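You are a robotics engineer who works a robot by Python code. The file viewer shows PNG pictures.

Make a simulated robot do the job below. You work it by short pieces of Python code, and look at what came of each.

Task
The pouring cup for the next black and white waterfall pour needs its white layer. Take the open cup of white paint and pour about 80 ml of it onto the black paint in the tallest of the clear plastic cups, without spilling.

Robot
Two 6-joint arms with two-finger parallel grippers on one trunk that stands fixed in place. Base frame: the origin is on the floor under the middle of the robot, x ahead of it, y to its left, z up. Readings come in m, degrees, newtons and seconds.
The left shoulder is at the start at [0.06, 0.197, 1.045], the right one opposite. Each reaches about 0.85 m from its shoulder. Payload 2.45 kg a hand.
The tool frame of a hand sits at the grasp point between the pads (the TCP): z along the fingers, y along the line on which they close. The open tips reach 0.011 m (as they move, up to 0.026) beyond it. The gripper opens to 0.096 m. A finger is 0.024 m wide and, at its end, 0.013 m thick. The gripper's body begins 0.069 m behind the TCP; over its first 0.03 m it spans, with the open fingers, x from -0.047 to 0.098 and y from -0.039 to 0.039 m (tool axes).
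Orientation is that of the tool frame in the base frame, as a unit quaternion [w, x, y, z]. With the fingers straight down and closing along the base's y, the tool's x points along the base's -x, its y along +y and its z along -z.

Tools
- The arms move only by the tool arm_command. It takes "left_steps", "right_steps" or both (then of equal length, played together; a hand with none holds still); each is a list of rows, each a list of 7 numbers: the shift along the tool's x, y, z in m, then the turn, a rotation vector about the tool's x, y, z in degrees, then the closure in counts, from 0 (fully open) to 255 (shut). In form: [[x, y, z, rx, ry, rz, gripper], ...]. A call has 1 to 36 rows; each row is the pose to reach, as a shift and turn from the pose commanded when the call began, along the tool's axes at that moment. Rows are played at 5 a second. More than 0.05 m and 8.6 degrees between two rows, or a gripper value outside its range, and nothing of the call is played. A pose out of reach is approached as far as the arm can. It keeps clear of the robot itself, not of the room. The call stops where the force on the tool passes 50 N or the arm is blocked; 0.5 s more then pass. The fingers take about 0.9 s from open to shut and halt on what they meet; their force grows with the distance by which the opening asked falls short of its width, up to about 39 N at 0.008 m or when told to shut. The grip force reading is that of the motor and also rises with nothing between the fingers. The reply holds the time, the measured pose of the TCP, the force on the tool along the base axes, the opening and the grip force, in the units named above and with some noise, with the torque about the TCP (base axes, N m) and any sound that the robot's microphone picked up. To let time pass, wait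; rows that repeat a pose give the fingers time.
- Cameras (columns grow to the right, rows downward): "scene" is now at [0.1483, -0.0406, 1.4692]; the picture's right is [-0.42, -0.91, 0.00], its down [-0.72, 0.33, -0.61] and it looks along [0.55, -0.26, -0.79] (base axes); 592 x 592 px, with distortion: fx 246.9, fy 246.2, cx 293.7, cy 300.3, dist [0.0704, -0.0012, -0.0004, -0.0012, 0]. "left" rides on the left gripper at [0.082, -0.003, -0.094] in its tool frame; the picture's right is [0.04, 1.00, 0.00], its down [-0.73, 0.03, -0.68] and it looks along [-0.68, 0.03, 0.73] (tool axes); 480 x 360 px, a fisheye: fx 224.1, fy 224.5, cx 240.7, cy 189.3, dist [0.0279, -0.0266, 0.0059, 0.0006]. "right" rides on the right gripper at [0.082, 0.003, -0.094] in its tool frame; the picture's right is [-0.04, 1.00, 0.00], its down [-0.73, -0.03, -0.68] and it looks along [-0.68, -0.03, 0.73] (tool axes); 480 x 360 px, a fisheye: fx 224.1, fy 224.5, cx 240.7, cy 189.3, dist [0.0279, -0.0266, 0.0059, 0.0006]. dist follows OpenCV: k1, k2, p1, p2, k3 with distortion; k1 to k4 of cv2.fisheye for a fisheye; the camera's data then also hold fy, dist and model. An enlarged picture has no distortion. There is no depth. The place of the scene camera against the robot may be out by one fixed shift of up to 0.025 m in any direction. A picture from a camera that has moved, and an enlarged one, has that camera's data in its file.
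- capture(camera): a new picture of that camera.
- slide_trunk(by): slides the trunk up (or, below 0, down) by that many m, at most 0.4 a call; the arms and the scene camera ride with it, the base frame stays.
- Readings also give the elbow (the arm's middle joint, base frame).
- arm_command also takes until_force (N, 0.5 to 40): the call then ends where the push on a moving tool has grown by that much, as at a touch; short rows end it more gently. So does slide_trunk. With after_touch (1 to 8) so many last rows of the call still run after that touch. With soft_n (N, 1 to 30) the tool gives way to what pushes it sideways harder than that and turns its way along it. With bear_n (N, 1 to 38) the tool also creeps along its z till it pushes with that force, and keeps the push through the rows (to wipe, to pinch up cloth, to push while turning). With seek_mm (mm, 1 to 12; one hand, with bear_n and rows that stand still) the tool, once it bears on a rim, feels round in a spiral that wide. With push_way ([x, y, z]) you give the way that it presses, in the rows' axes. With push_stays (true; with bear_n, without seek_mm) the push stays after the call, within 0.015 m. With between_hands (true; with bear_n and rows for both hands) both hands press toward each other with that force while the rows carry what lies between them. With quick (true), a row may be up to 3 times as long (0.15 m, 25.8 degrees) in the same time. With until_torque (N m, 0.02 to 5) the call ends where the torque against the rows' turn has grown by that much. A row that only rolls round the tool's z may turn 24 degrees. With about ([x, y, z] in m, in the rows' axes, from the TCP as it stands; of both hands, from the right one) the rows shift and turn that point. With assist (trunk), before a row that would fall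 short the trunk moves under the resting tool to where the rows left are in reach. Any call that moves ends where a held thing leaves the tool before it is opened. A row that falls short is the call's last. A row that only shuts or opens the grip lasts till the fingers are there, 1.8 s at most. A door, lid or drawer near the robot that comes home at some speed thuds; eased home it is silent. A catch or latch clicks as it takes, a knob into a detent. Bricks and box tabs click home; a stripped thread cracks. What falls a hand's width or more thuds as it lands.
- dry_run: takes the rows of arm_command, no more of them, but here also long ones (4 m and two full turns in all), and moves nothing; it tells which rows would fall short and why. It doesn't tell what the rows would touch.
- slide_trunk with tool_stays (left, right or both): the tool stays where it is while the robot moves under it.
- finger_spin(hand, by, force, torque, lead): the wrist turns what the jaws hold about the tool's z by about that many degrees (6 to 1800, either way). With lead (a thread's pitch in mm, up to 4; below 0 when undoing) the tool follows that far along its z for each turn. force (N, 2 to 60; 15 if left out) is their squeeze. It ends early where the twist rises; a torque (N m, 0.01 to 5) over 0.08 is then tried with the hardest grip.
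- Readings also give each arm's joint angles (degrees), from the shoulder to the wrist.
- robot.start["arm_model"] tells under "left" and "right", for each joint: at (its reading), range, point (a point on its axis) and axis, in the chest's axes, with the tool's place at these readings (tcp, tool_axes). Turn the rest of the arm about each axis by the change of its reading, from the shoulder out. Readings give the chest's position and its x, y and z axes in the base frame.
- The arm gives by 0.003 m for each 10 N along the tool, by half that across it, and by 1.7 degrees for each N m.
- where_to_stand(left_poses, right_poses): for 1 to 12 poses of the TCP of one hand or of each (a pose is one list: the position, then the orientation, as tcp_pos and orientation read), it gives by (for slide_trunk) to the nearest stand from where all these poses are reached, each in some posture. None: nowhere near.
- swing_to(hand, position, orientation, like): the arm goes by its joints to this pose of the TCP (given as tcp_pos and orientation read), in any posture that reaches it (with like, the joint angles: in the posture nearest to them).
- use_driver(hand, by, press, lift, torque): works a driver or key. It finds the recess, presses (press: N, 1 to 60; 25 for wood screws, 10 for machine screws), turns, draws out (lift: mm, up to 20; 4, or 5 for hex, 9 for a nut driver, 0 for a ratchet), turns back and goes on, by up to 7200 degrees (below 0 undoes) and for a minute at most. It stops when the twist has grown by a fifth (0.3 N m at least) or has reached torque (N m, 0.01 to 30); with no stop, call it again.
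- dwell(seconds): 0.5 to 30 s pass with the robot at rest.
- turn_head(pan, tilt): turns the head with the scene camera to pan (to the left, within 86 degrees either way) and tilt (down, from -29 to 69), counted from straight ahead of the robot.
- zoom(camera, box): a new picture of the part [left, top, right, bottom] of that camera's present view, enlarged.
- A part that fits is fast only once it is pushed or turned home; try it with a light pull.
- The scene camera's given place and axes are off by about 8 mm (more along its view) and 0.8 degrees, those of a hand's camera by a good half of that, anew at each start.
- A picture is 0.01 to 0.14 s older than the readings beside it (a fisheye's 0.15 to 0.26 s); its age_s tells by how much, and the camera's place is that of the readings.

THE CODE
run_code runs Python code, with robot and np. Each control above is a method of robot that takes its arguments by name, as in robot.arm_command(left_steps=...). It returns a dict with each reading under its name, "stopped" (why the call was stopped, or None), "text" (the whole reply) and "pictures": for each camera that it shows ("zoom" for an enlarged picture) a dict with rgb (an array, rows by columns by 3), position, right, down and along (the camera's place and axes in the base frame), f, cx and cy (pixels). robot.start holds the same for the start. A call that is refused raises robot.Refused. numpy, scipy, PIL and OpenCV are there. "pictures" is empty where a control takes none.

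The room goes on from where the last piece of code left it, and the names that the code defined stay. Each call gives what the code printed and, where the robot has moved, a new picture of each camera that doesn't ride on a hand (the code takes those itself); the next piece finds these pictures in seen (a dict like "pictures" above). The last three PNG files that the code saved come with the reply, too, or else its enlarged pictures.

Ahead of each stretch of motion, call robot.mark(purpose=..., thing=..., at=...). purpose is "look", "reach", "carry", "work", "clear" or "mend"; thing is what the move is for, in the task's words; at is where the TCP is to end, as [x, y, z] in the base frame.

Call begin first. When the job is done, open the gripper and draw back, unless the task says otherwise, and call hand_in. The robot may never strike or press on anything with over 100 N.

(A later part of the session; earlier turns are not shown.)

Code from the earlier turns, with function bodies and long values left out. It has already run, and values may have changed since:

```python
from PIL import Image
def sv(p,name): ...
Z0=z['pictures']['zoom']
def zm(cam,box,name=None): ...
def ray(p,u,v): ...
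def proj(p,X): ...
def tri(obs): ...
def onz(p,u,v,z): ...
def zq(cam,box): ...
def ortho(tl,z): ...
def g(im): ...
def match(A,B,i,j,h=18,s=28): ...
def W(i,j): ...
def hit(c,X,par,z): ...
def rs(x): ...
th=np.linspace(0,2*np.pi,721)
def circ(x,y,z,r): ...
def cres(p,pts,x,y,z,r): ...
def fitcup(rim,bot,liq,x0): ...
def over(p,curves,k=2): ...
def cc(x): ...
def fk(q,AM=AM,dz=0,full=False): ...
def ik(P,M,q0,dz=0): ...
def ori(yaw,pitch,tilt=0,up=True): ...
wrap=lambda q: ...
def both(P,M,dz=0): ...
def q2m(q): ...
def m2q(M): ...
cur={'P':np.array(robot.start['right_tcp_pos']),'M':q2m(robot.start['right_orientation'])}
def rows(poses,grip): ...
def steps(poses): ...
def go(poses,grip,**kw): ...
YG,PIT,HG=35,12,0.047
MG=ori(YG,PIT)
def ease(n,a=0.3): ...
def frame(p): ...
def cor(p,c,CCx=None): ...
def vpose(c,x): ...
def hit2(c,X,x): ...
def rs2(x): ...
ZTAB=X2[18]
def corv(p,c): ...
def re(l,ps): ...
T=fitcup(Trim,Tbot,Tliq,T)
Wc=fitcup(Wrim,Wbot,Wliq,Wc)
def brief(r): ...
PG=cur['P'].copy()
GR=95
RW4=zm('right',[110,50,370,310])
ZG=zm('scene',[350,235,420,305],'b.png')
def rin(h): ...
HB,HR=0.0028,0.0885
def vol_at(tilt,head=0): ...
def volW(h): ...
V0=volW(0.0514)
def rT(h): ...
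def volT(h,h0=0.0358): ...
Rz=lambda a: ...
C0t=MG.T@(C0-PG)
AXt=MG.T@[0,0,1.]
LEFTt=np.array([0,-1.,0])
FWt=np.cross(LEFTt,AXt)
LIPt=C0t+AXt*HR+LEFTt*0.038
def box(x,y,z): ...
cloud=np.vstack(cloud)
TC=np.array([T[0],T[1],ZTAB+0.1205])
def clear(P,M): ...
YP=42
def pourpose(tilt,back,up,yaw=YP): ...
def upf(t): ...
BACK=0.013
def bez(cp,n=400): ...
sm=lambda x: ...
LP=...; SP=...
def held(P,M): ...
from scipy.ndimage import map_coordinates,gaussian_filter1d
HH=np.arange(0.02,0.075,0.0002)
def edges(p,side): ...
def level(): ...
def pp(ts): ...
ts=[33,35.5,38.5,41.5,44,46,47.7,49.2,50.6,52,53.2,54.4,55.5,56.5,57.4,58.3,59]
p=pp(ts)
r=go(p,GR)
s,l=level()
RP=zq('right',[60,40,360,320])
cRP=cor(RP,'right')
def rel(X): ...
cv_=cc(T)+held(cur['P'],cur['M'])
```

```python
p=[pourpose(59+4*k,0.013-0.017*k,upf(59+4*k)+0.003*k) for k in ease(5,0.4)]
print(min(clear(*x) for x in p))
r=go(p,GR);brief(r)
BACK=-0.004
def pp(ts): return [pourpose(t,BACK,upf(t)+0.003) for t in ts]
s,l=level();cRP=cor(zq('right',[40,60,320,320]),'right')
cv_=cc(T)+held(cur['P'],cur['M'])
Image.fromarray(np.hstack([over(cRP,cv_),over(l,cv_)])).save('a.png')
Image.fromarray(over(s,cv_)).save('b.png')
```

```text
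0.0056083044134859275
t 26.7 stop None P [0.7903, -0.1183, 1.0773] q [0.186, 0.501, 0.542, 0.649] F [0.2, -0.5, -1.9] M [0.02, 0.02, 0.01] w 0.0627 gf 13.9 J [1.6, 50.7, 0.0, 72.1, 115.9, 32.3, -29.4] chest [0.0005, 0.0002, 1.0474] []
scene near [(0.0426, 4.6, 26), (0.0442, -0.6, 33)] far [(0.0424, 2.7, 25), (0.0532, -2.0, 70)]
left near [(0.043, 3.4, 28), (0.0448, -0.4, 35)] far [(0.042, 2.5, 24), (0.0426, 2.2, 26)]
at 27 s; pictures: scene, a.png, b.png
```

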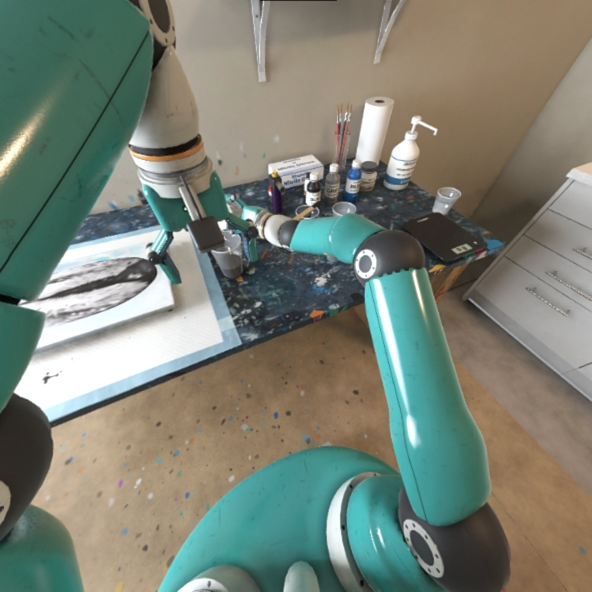

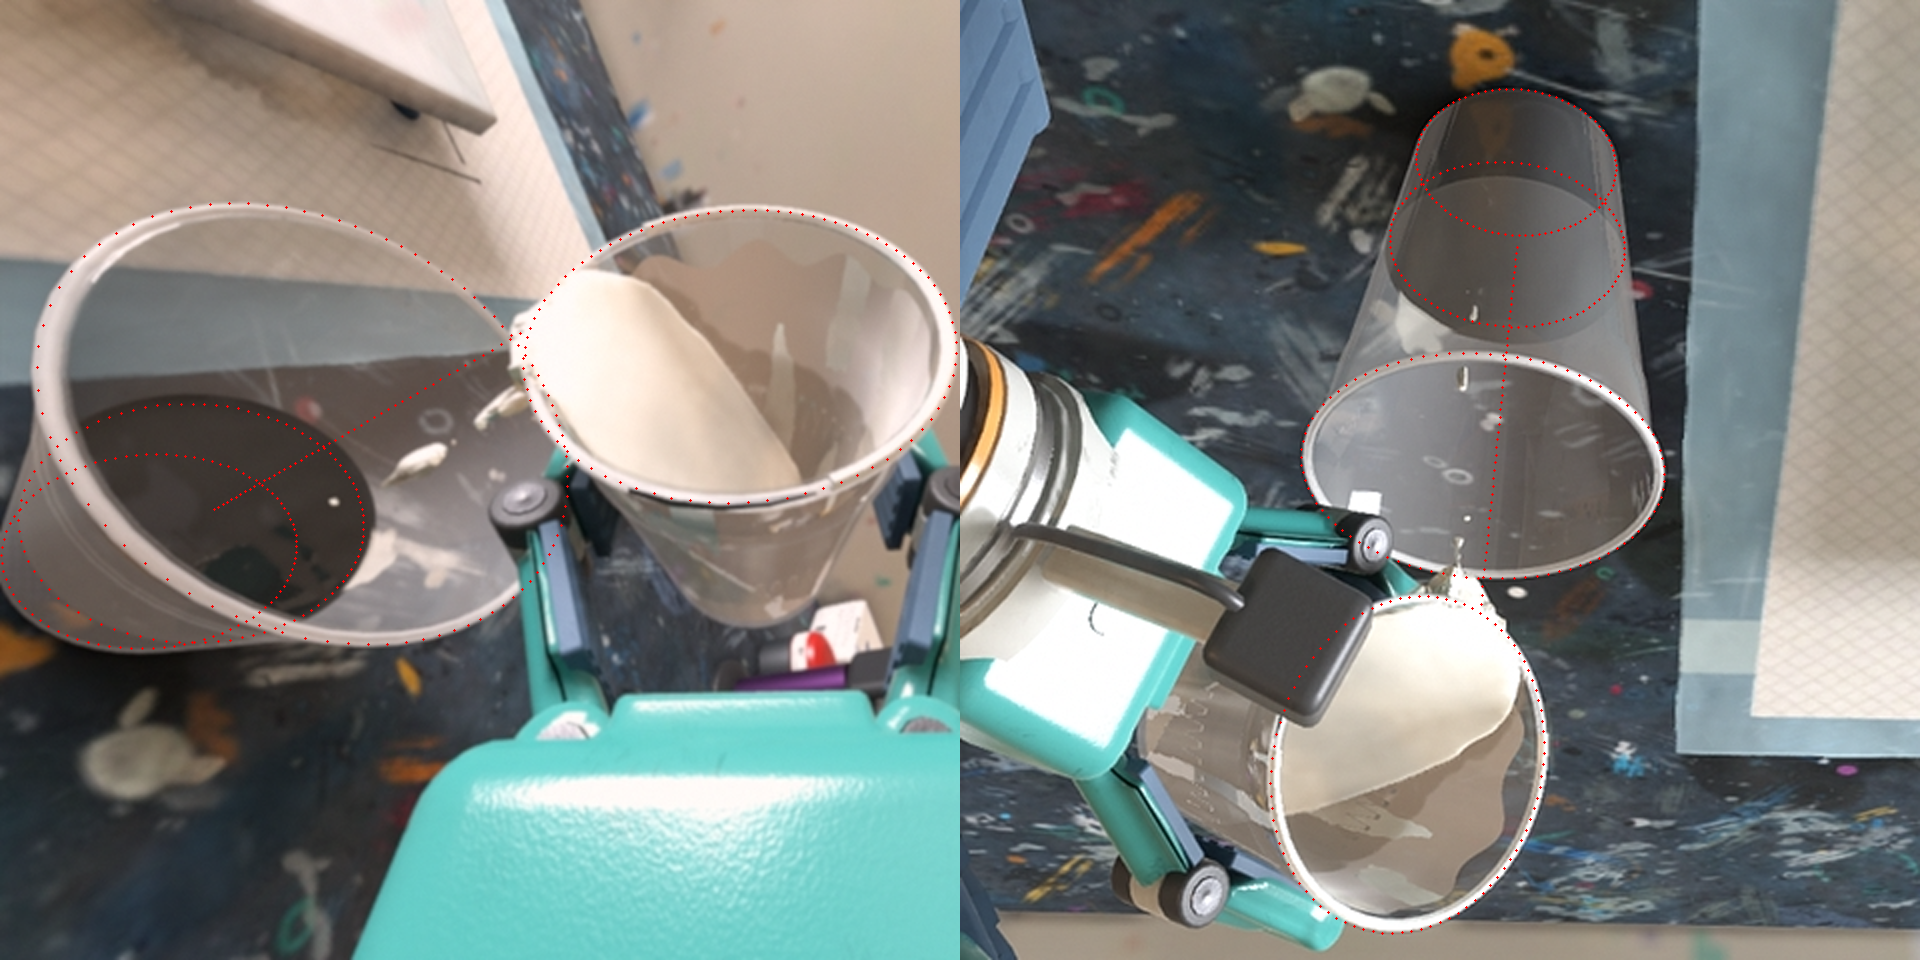

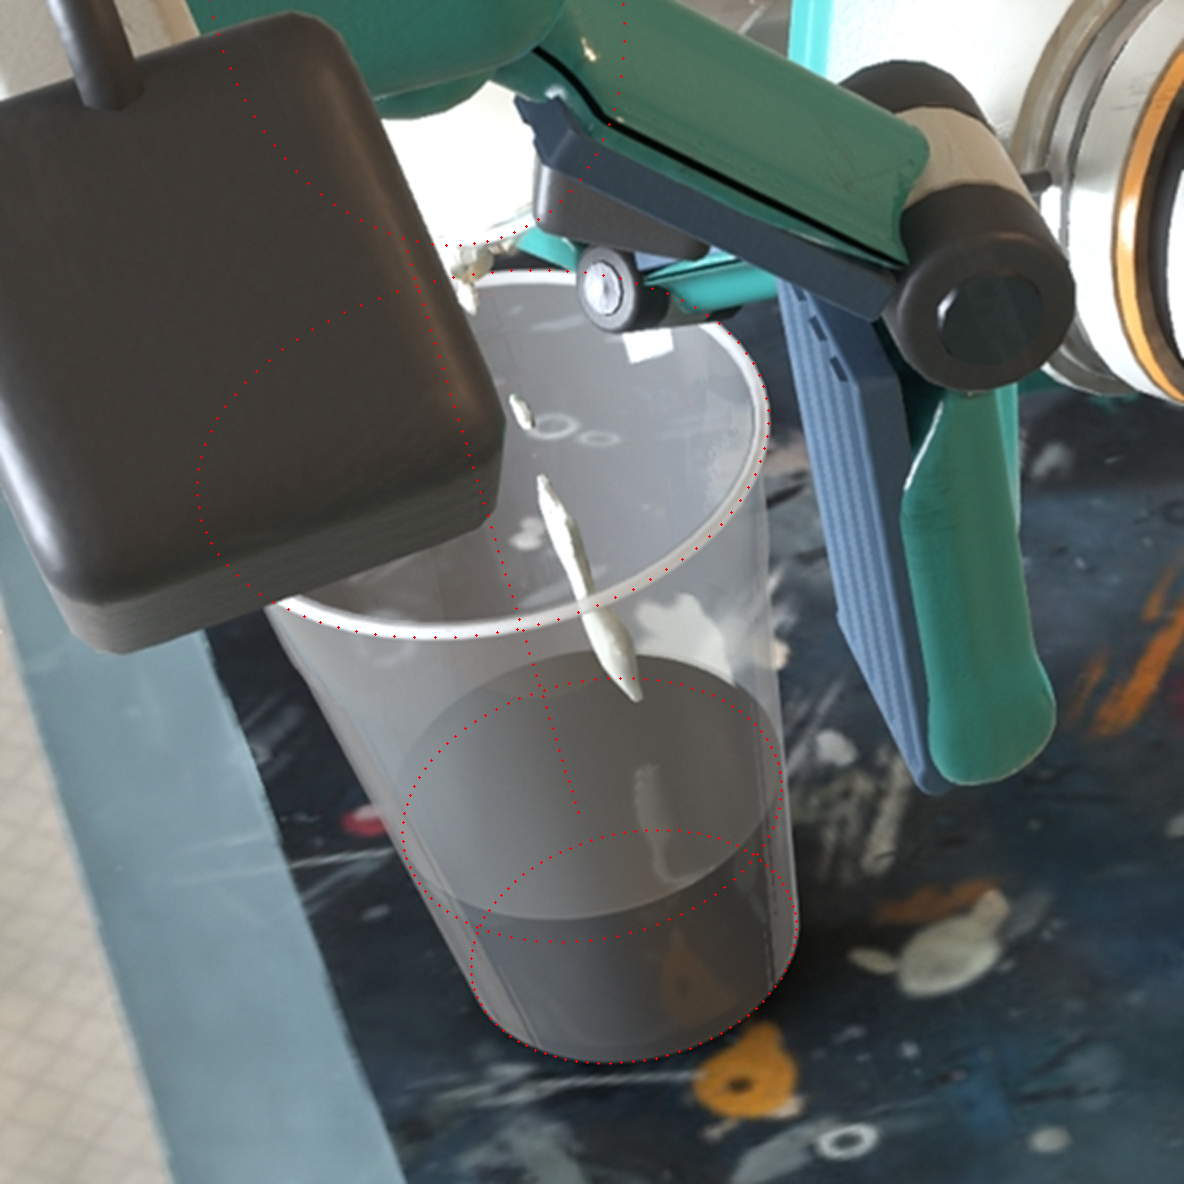

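```python
def quick():
    s=cor(zq('scene',[195,215,265,285]),'scene');e=edges(s,'near');return volT(e[0][0]),e[0][1],s
TOP=72.5
backp=[pourpose(TOP+(37-TOP)*k,BACK+0.004*k,upf(TOP+(37-TOP)*k)+0.003) for k in [0.12,0.32,0.53,0.72,0.87,0.96,1]]
p=pp(np.linspace(63,TOP,14)[1:])
print(min(clear(*x) for x in p),min(clear(*x) for x in backp))
r=go(p,GR);brief(r)
log=[]
for i in range(30):
    v,d,s=quick();log.append((r['time'],round(v,1),d))
    if v>=75.5 or d<1.5 or r['stopped']: break
    r=robot.dwell(seconds=1.0 if v<62 else 0.5)
print(log)
r=go(backp,GR);brief(r)
sv(s,'c.png')
s,l=level();cRP=cor(zq('right',[40,60,320,320]),'right')
Image.fromarray(np.hstack([over(cRP,[]),over(l,[])])).save('a.png')
sv(s,'b.png')
```

```text
0.005750171657284953 0.005763574684541691
t 32.5 stop None P [0.7883, -0.1136, 1.079] q [0.245, 0.453, 0.57, 0.64] F [-0.5, 0.5, -0.8] M [-0.01, 0.0, 0.02] w 0.0632 gf 13.8 J [1.3, 50.7, 0.0, 73.5, 120.7, 33.6, -43.1] chest [0.0004, 0.0003, 1.0474] []
[(32.5, 57.9, 4.8), (33.6, 65.4, 4.8), (34.2, 67.9, 4.8), (34.8, 69.6, 4.8), (35.4, 71.3, 5.0), (36.0, 73.9, 4.8), (36.6, 74.8, 4.8), (37.2, 75.6, 4.9)]
t 39.1 stop None P [0.7934, -0.1198, 1.0773] q [0.015, 0.618, 0.449, 0.645] F [0.2, -0.1, -1.4] M [0.0, -0.04, -0.04] w 0.0632 gf 12.9 J [2.2, 51.5, 0.0, 65.7, 95.9, 30.3, 15.9] chest [0.0004, 0.0003, 1.0474] []
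scene near [(0.055, 4.9, 77), (0.0568, -0.4, 85)] far [(0.055, 3.4, 77), (0.051, 0.5, 60)]
left near [(0.055, 3.7, 77), (0.0568, -0.4, 85)] far [(0.0544, 4.8, 75), (0.0548, 4.6, 76)]
at 39 s; pictures: scene, c.png, a.png, b.png
```

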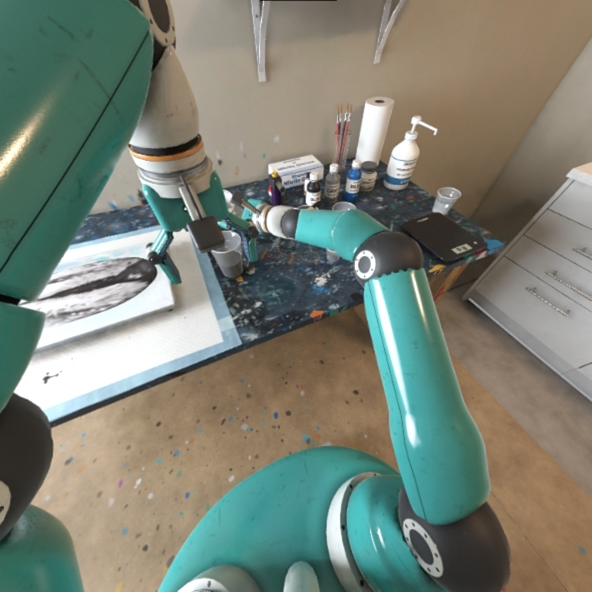

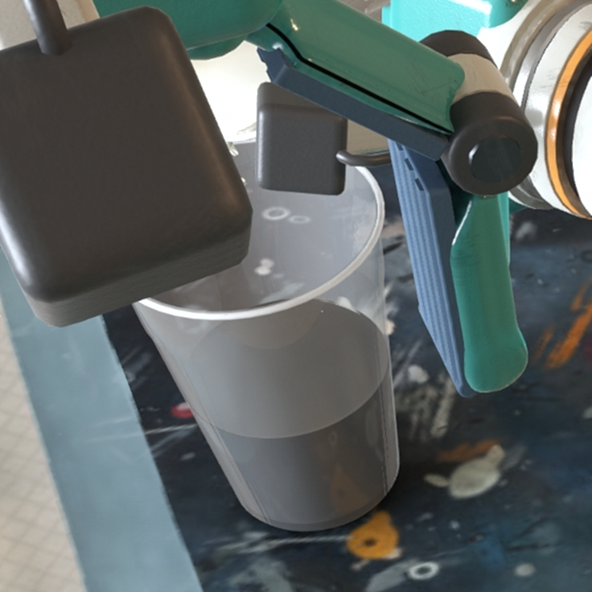

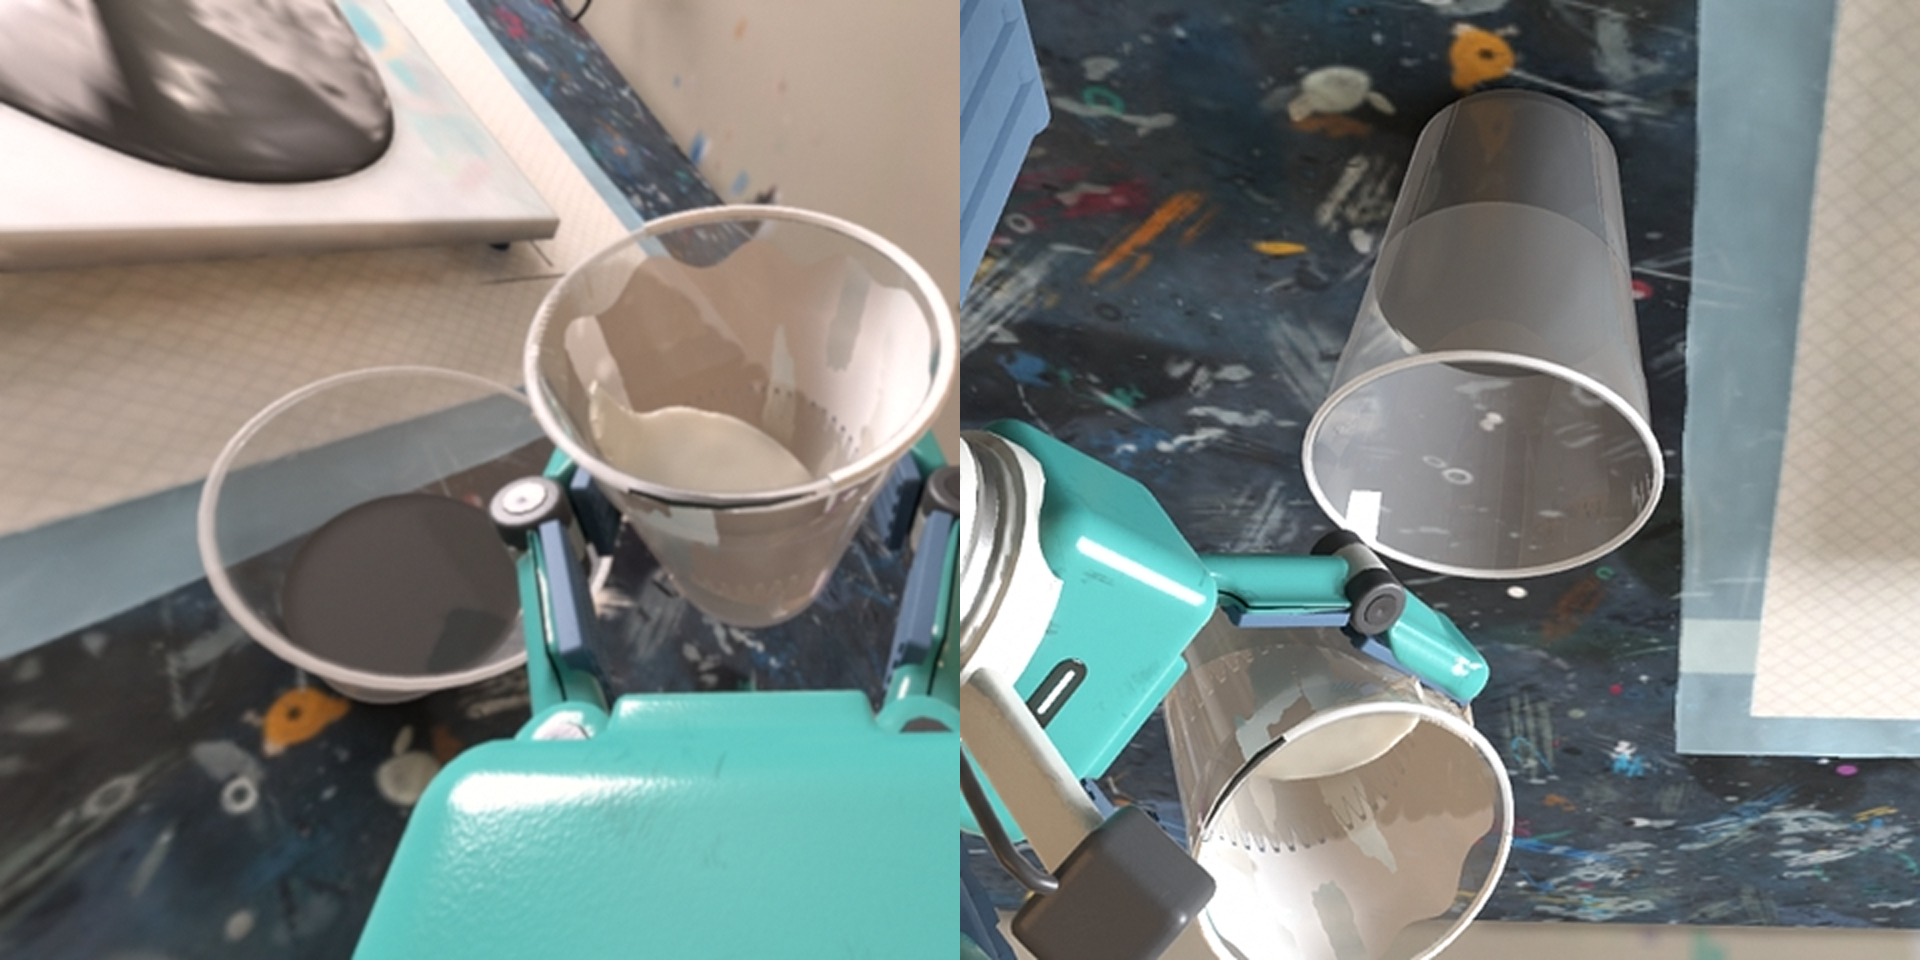

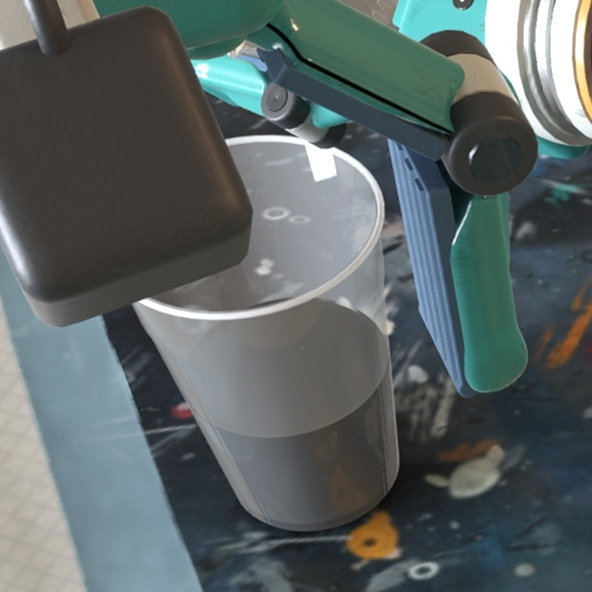

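```python
RW5=zq('right',[110,50,370,310])
Image.fromarray(np.hstack([over(RW4,[]),over(RW5,[])])).save('a.png')
s,l=level()
PB=cur['P'].copy();PD=PG+[0,0,0.008]
curve=bez([PB,np.r_[PG[:2]+0.25*(PB-PG)[:2]+[0.02,-0.01],PB[2]+0.02],PG+[0,0,0.14],PD])
N=23
ret=[(curve(k),ori(YP+(YG-YP)*sm(k/0.9),PIT,37*(1-sm(((i+1)/N-0.1)/0.42)))) for i,k in enumerate(ease(N,0.33))]
for P,M in ret:
    X=cloud@M.T+P
    print(np.round(P,3),round(clear(P,M),3),round(np.hypot(np.maximum(0,np.hypot(X[:,0]-0.669,X[:,1]+0.40)-0.03),np.maximum(0,X[:,2]-0.954)).min(),3))
print(steps(ret).max(0))
```

```text
scene near [(0.055, 5.0, 77), (0.0568, -0.4, 85)] far [(0.055, 3.3, 77), (0.051, 0.5, 60)]
left near [(0.0548, 3.9, 76), (0.0568, -0.4, 85)] far [(0.0548, 4.7, 76), (0.051, -0.8, 60)]
[ 0.794 -0.121  1.078] 0.017 0.186
[ 0.793 -0.124  1.078] 0.018 0.184
[ 0.788 -0.131  1.079] 0.02 0.178
[ 0.781 -0.144  1.079] 0.023 0.168
[ 0.77  -0.162  1.081] 0.025 0.155
[ 0.755 -0.185  1.082] 0.035 0.141
[ 0.739 -0.211  1.083] 0.058 0.129
[ 0.721 -0.239  1.084] 0.086 0.118
[ 0.703 -0.267  1.085] 0.117 0.107
[ 0.685 -0.294  1.085] 0.148 0.099
[ 0.666 -0.322  1.084] 0.179 0.087
[ 0.647 -0.349  1.082] 0.21 0.082
[ 0.628 -0.375  1.078] 0.241 0.079
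[ 0.609 -0.402  1.072] 0.271 0.072
[ 0.59  -0.426  1.062] 0.299 0.068
[ 0.572 -0.449  1.045] 0.325 0.07
[ 0.558 -0.464  1.023] 0.344 0.076
[ 0.55  -0.473  0.998] 0.356 0.083
[ 0.547 -0.476  0.978] 0.363 0.084
[ 0.546 -0.477  0.964] 0.366 0.084
[ 0.546 -0.477  0.955] 0.367 0.083
[ 0.546 -0.477  0.952] 0.368 0.083
[ 0.546 -0.478  0.951] 0.368 0.083
[0.0331 5.7217]
at 40 s; pictures: a.png
```

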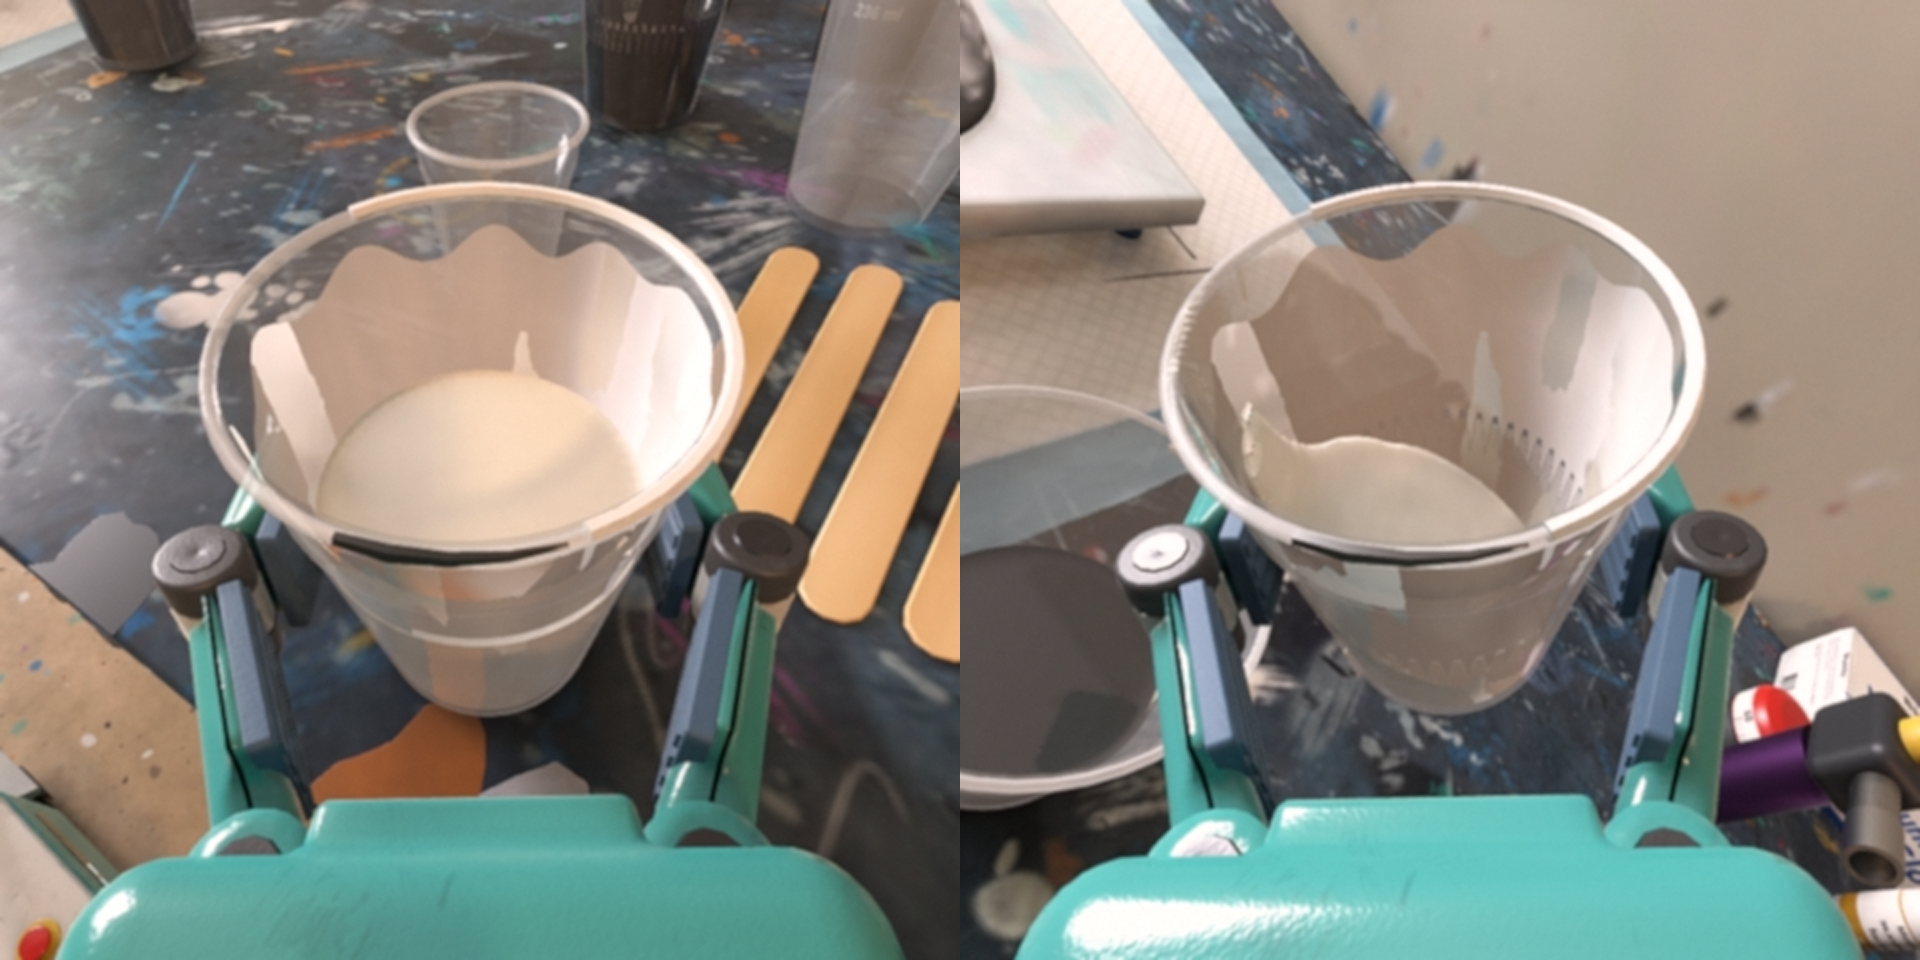

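```python
PD=PG+[0,0,-0.0003]
curve=bez([PB,np.r_[PG[:2]+0.25*(PB-PG)[:2]+[0.02,-0.01],PB[2]+0.02],PG+[0,0,0.14],PD])
N=24
ret=[(curve(k),ori(YP+(YG-YP)*sm(k/0.9),PIT,37*(1-sm(((i+1)/N-0.1)/0.42)))) for i,k in enumerate(ease(N,0.35))]
robot.mark(purpose='carry',thing='open cup of white paint',at=[float(v) for v in PD])
r=go(ret,GR);brief(r)
RW6=zq('right',[110,50,370,310])
Image.fromarray(np.hstack([over(RW4,[]),over(RW6,[])])).save('a.png')
Image.fromarray(np.hstack([ZG['rgb'],zq('scene',[350,235,420,305])['rgb']])).save('b.png')
```

```text
t 45.0 stop None P [0.5446, -0.4762, 0.9447] q [-0.191, 0.741, 0.234, 0.6] F [0.1, -0.4, 1.1] M [0.01, 0.0, 0.01] w 0.0632 gf 13.1 J [52.5, 42.4, 0.0, 83.4, 75.1, 71.0, 40.7] chest [-0.0, 0.0003, 1.0474] []
at 45 s; pictures: scene, a.png, b.png
```

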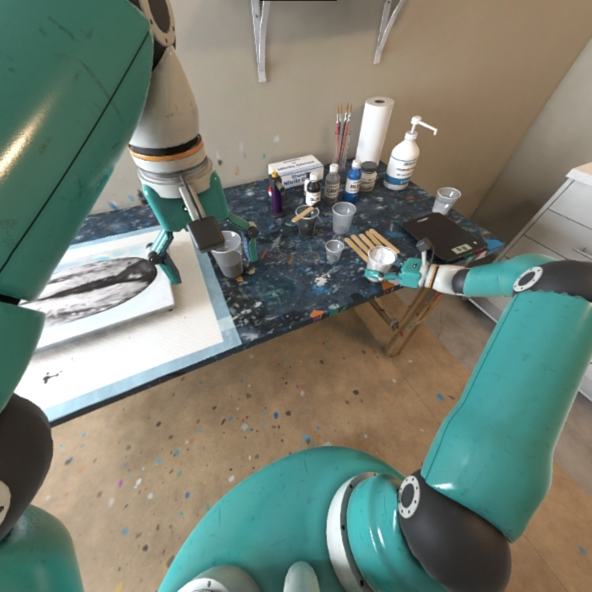

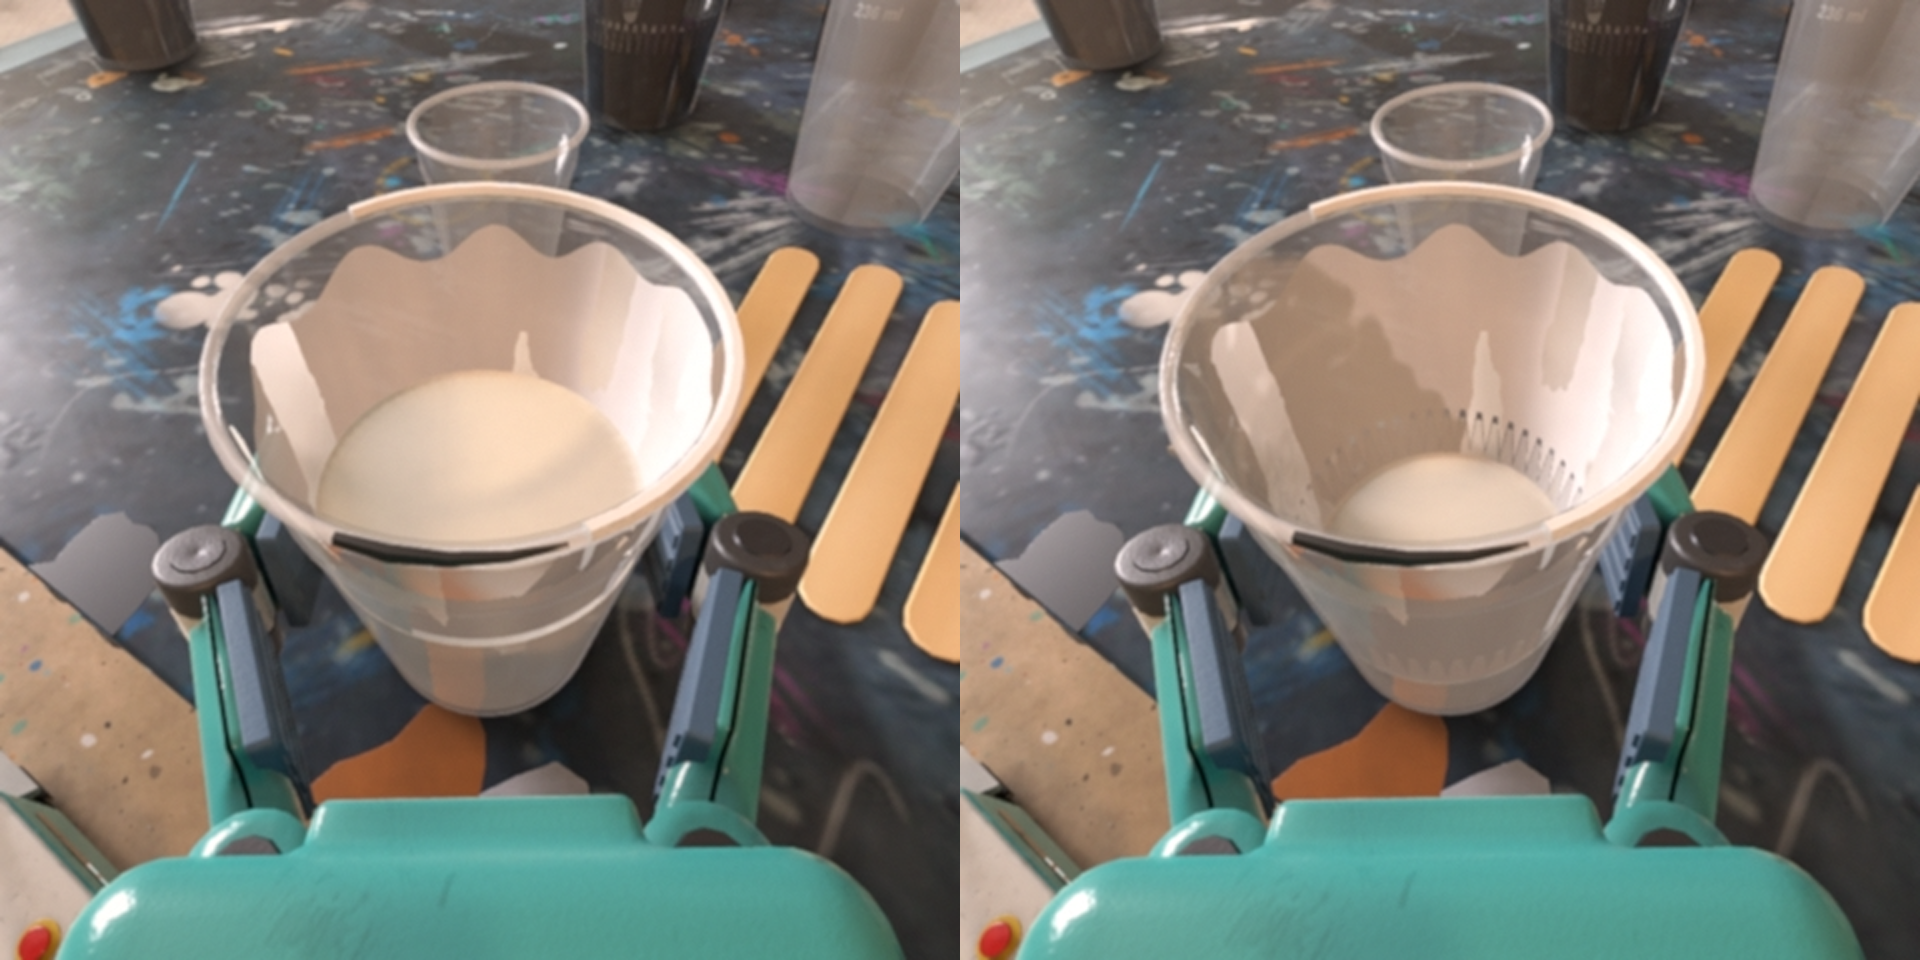

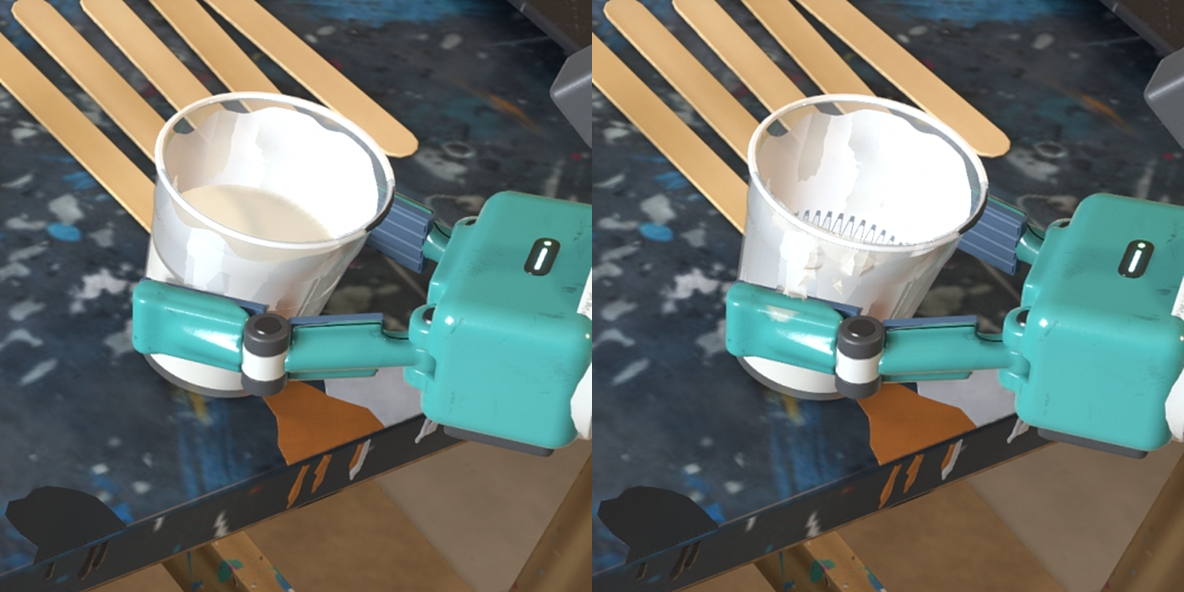

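```python
PE=PD-0.14*MG[:,2]+[0,0,0.03]
robot.mark(purpose='clear',thing='open cup of white paint',at=[float(v) for v in PE])
curve=bez([PD,PD-0.05*MG[:,2],PD-0.10*MG[:,2]+[0,0,0.005],PE])
r=go([(PD,MG)]+[(curve(k),MG) for k in ease(9,0.4)],0);brief(r)
s,l=level()
Z1=zq('scene',[190,140,430,330])
Image.fromarray(np.hstack([Z0['rgb'],Z1['rgb']])).save('a.png')
LT1=zq('left',[170,170,260,245]);ZT1=zq('scene',[195,220,265,290])
Image.fromarray(np.hstack([over(LP,[]),over(zq('left',[150,165,270,285]),[])])).save('b.png')
ZW1=zq('scene',[350,235,410,295]);RE=zq('right',[110,0,310,160])
Image.fromarray(np.hstack([over(corv(ZW1,'scene'),[circ(Wc[0],Wc[1],ZTAB+0.0247,rin(0.0247))])[100:1060],over(RE,[])])).save('c.png');print(V0-volW(0.0247))
```

```text
t 48.9 stop None P [0.432, -0.5569, 0.9997] q [-0.191, 0.741, 0.234, 0.6] F [0.3, -0.2, -0.6] M [0.0, 0.0, 0.02] w 0.0957 gf 0.0 J [66.8, 35.0, 0.0, 79.9, 66.5, 86.2, 47.0] chest [-0.0, 0.0002, 1.0474] []
scene near [(0.055, 5.0, 77), (0.0564, -0.4, 83)] far [(0.0546, 2.4, 76), (0.0528, -0.5, 68)]
left near [(0.0548, 3.6, 76), (0.0566, -0.4, 84)] far [(0.0546, 3.8, 76), (0.0542, 3.8, 74)]
78.2676979163636
at 50 s; pictures: scene, a.png, b.png
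```

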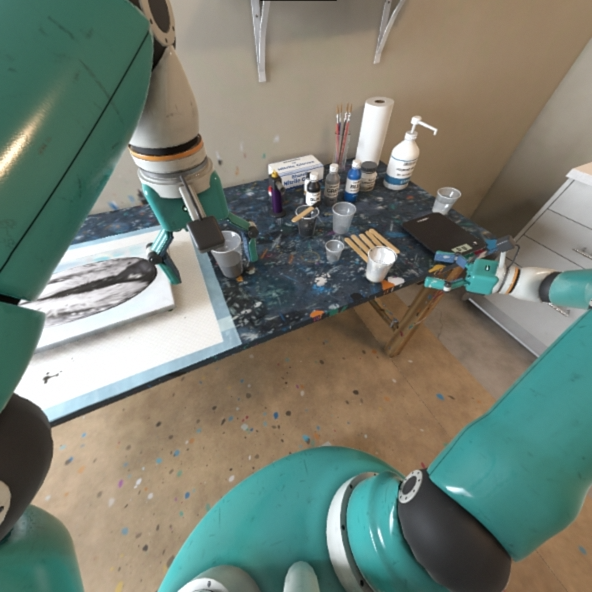

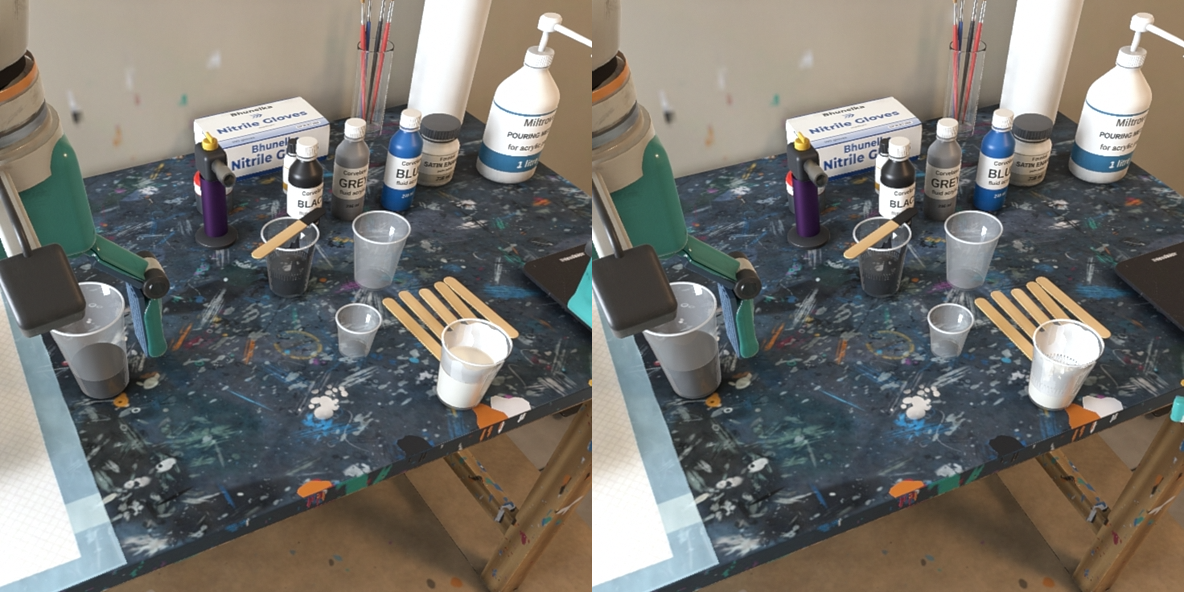

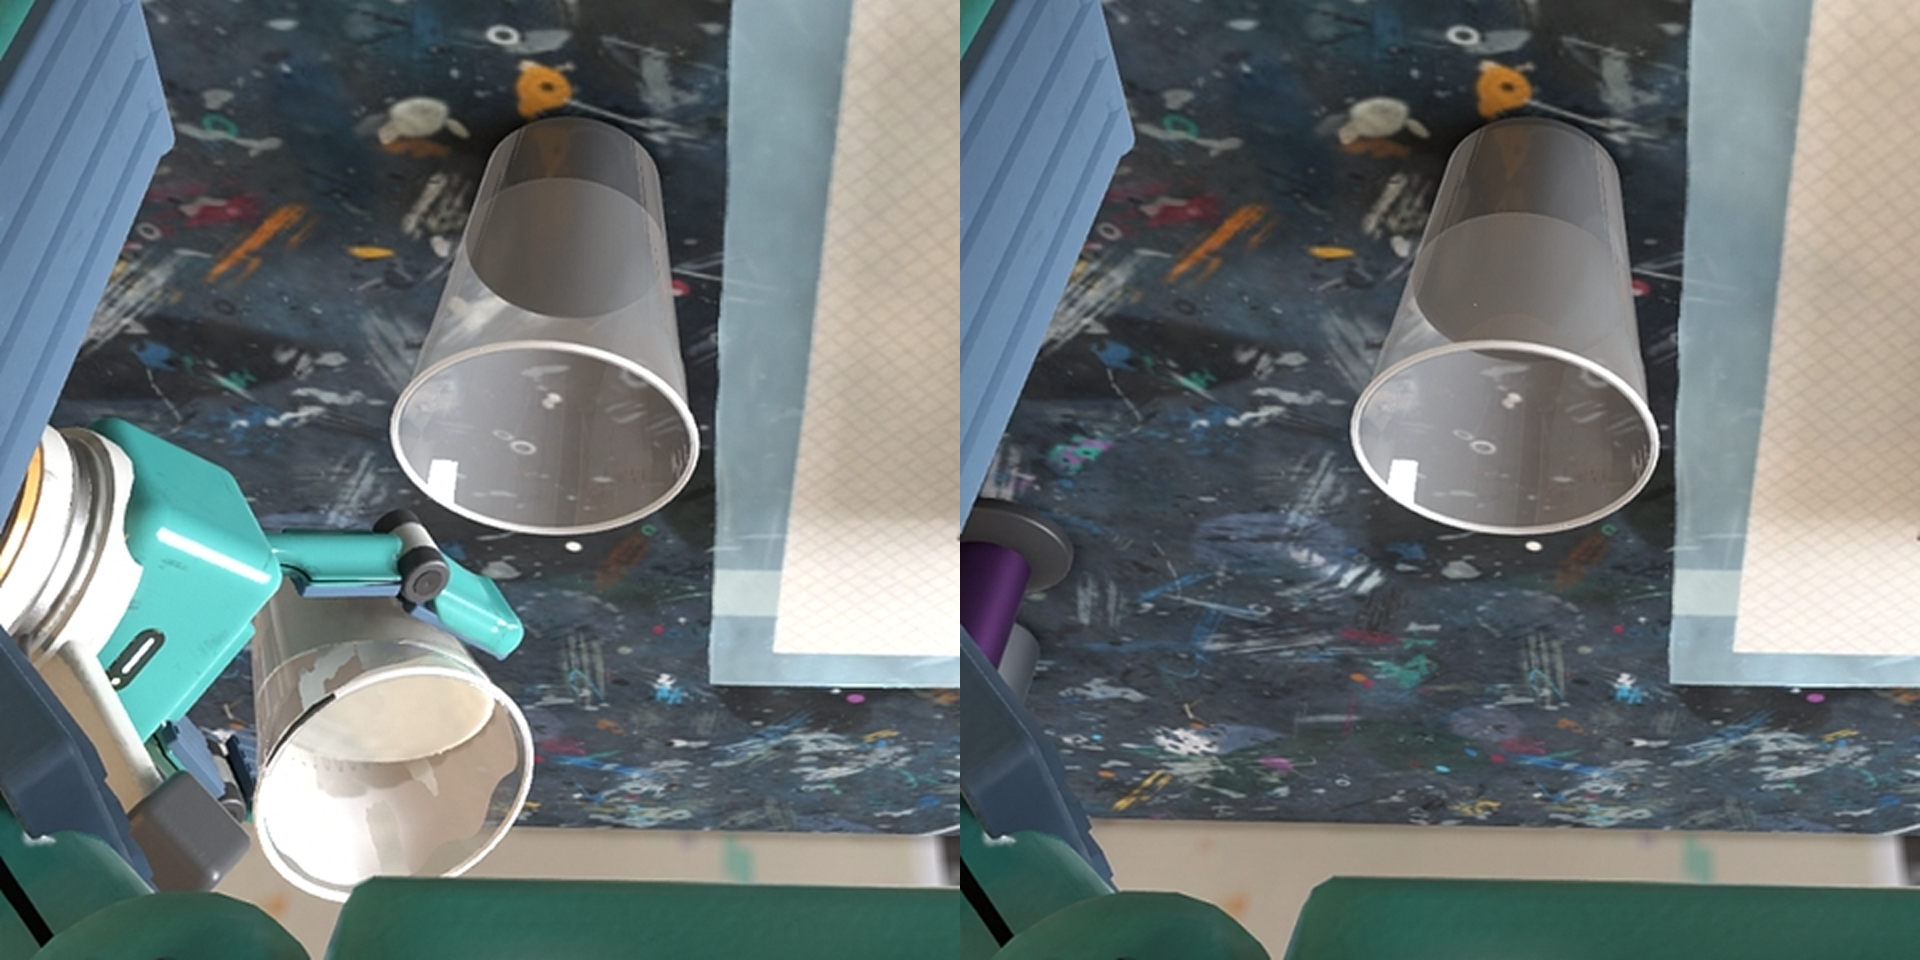

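View /workdir/runs/start0/c.png

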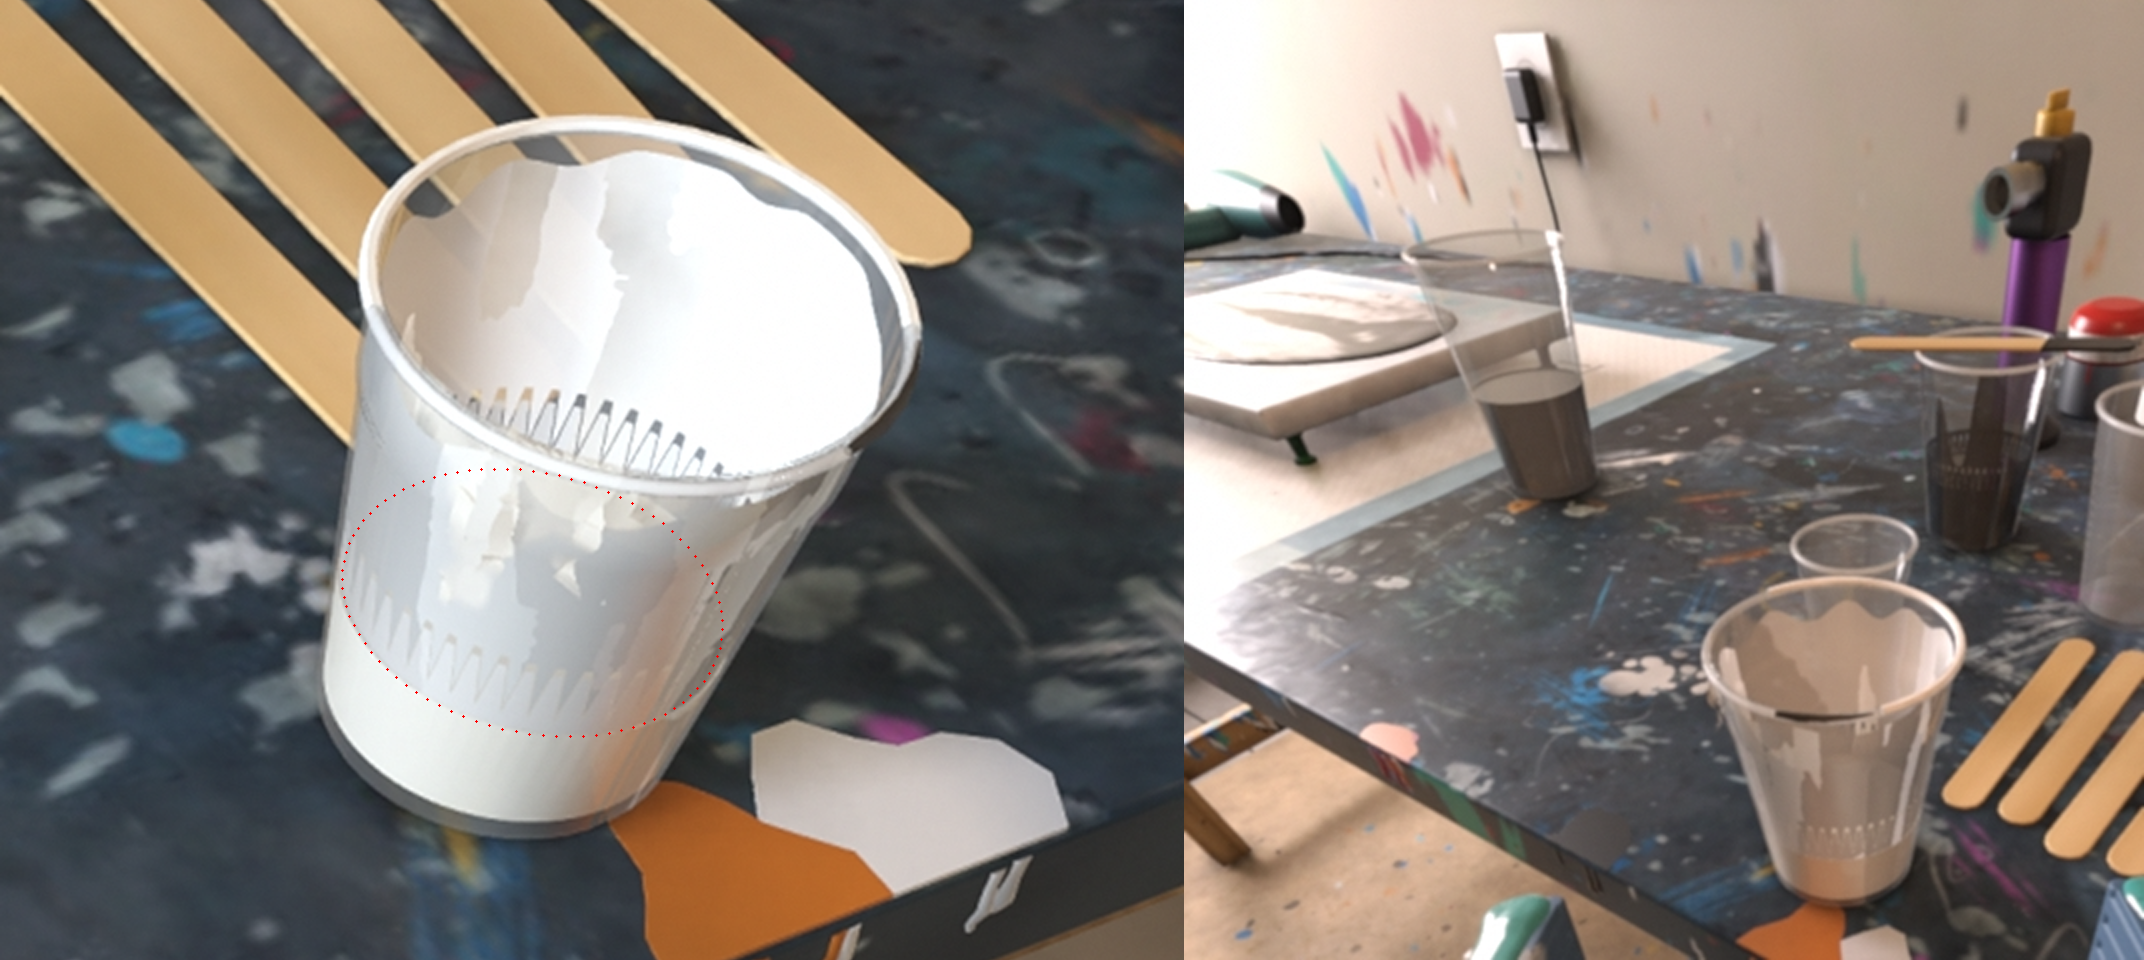

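```python
cRE=cor(zq('right',[200,50,290,150]),'right');sv(cRE,'a.png')
```

```text
at 53 s; pictures: a.png
```

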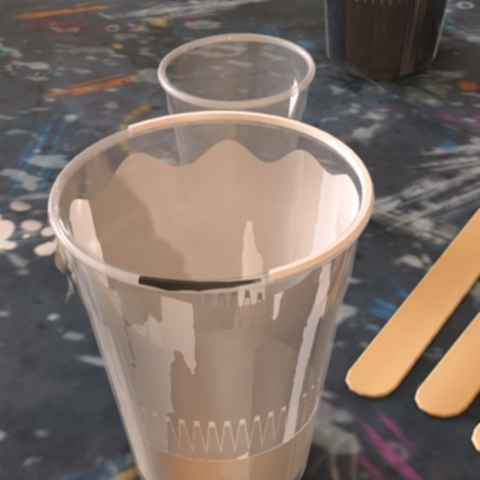

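Request:
hand_in()

```text
Handed in.
```

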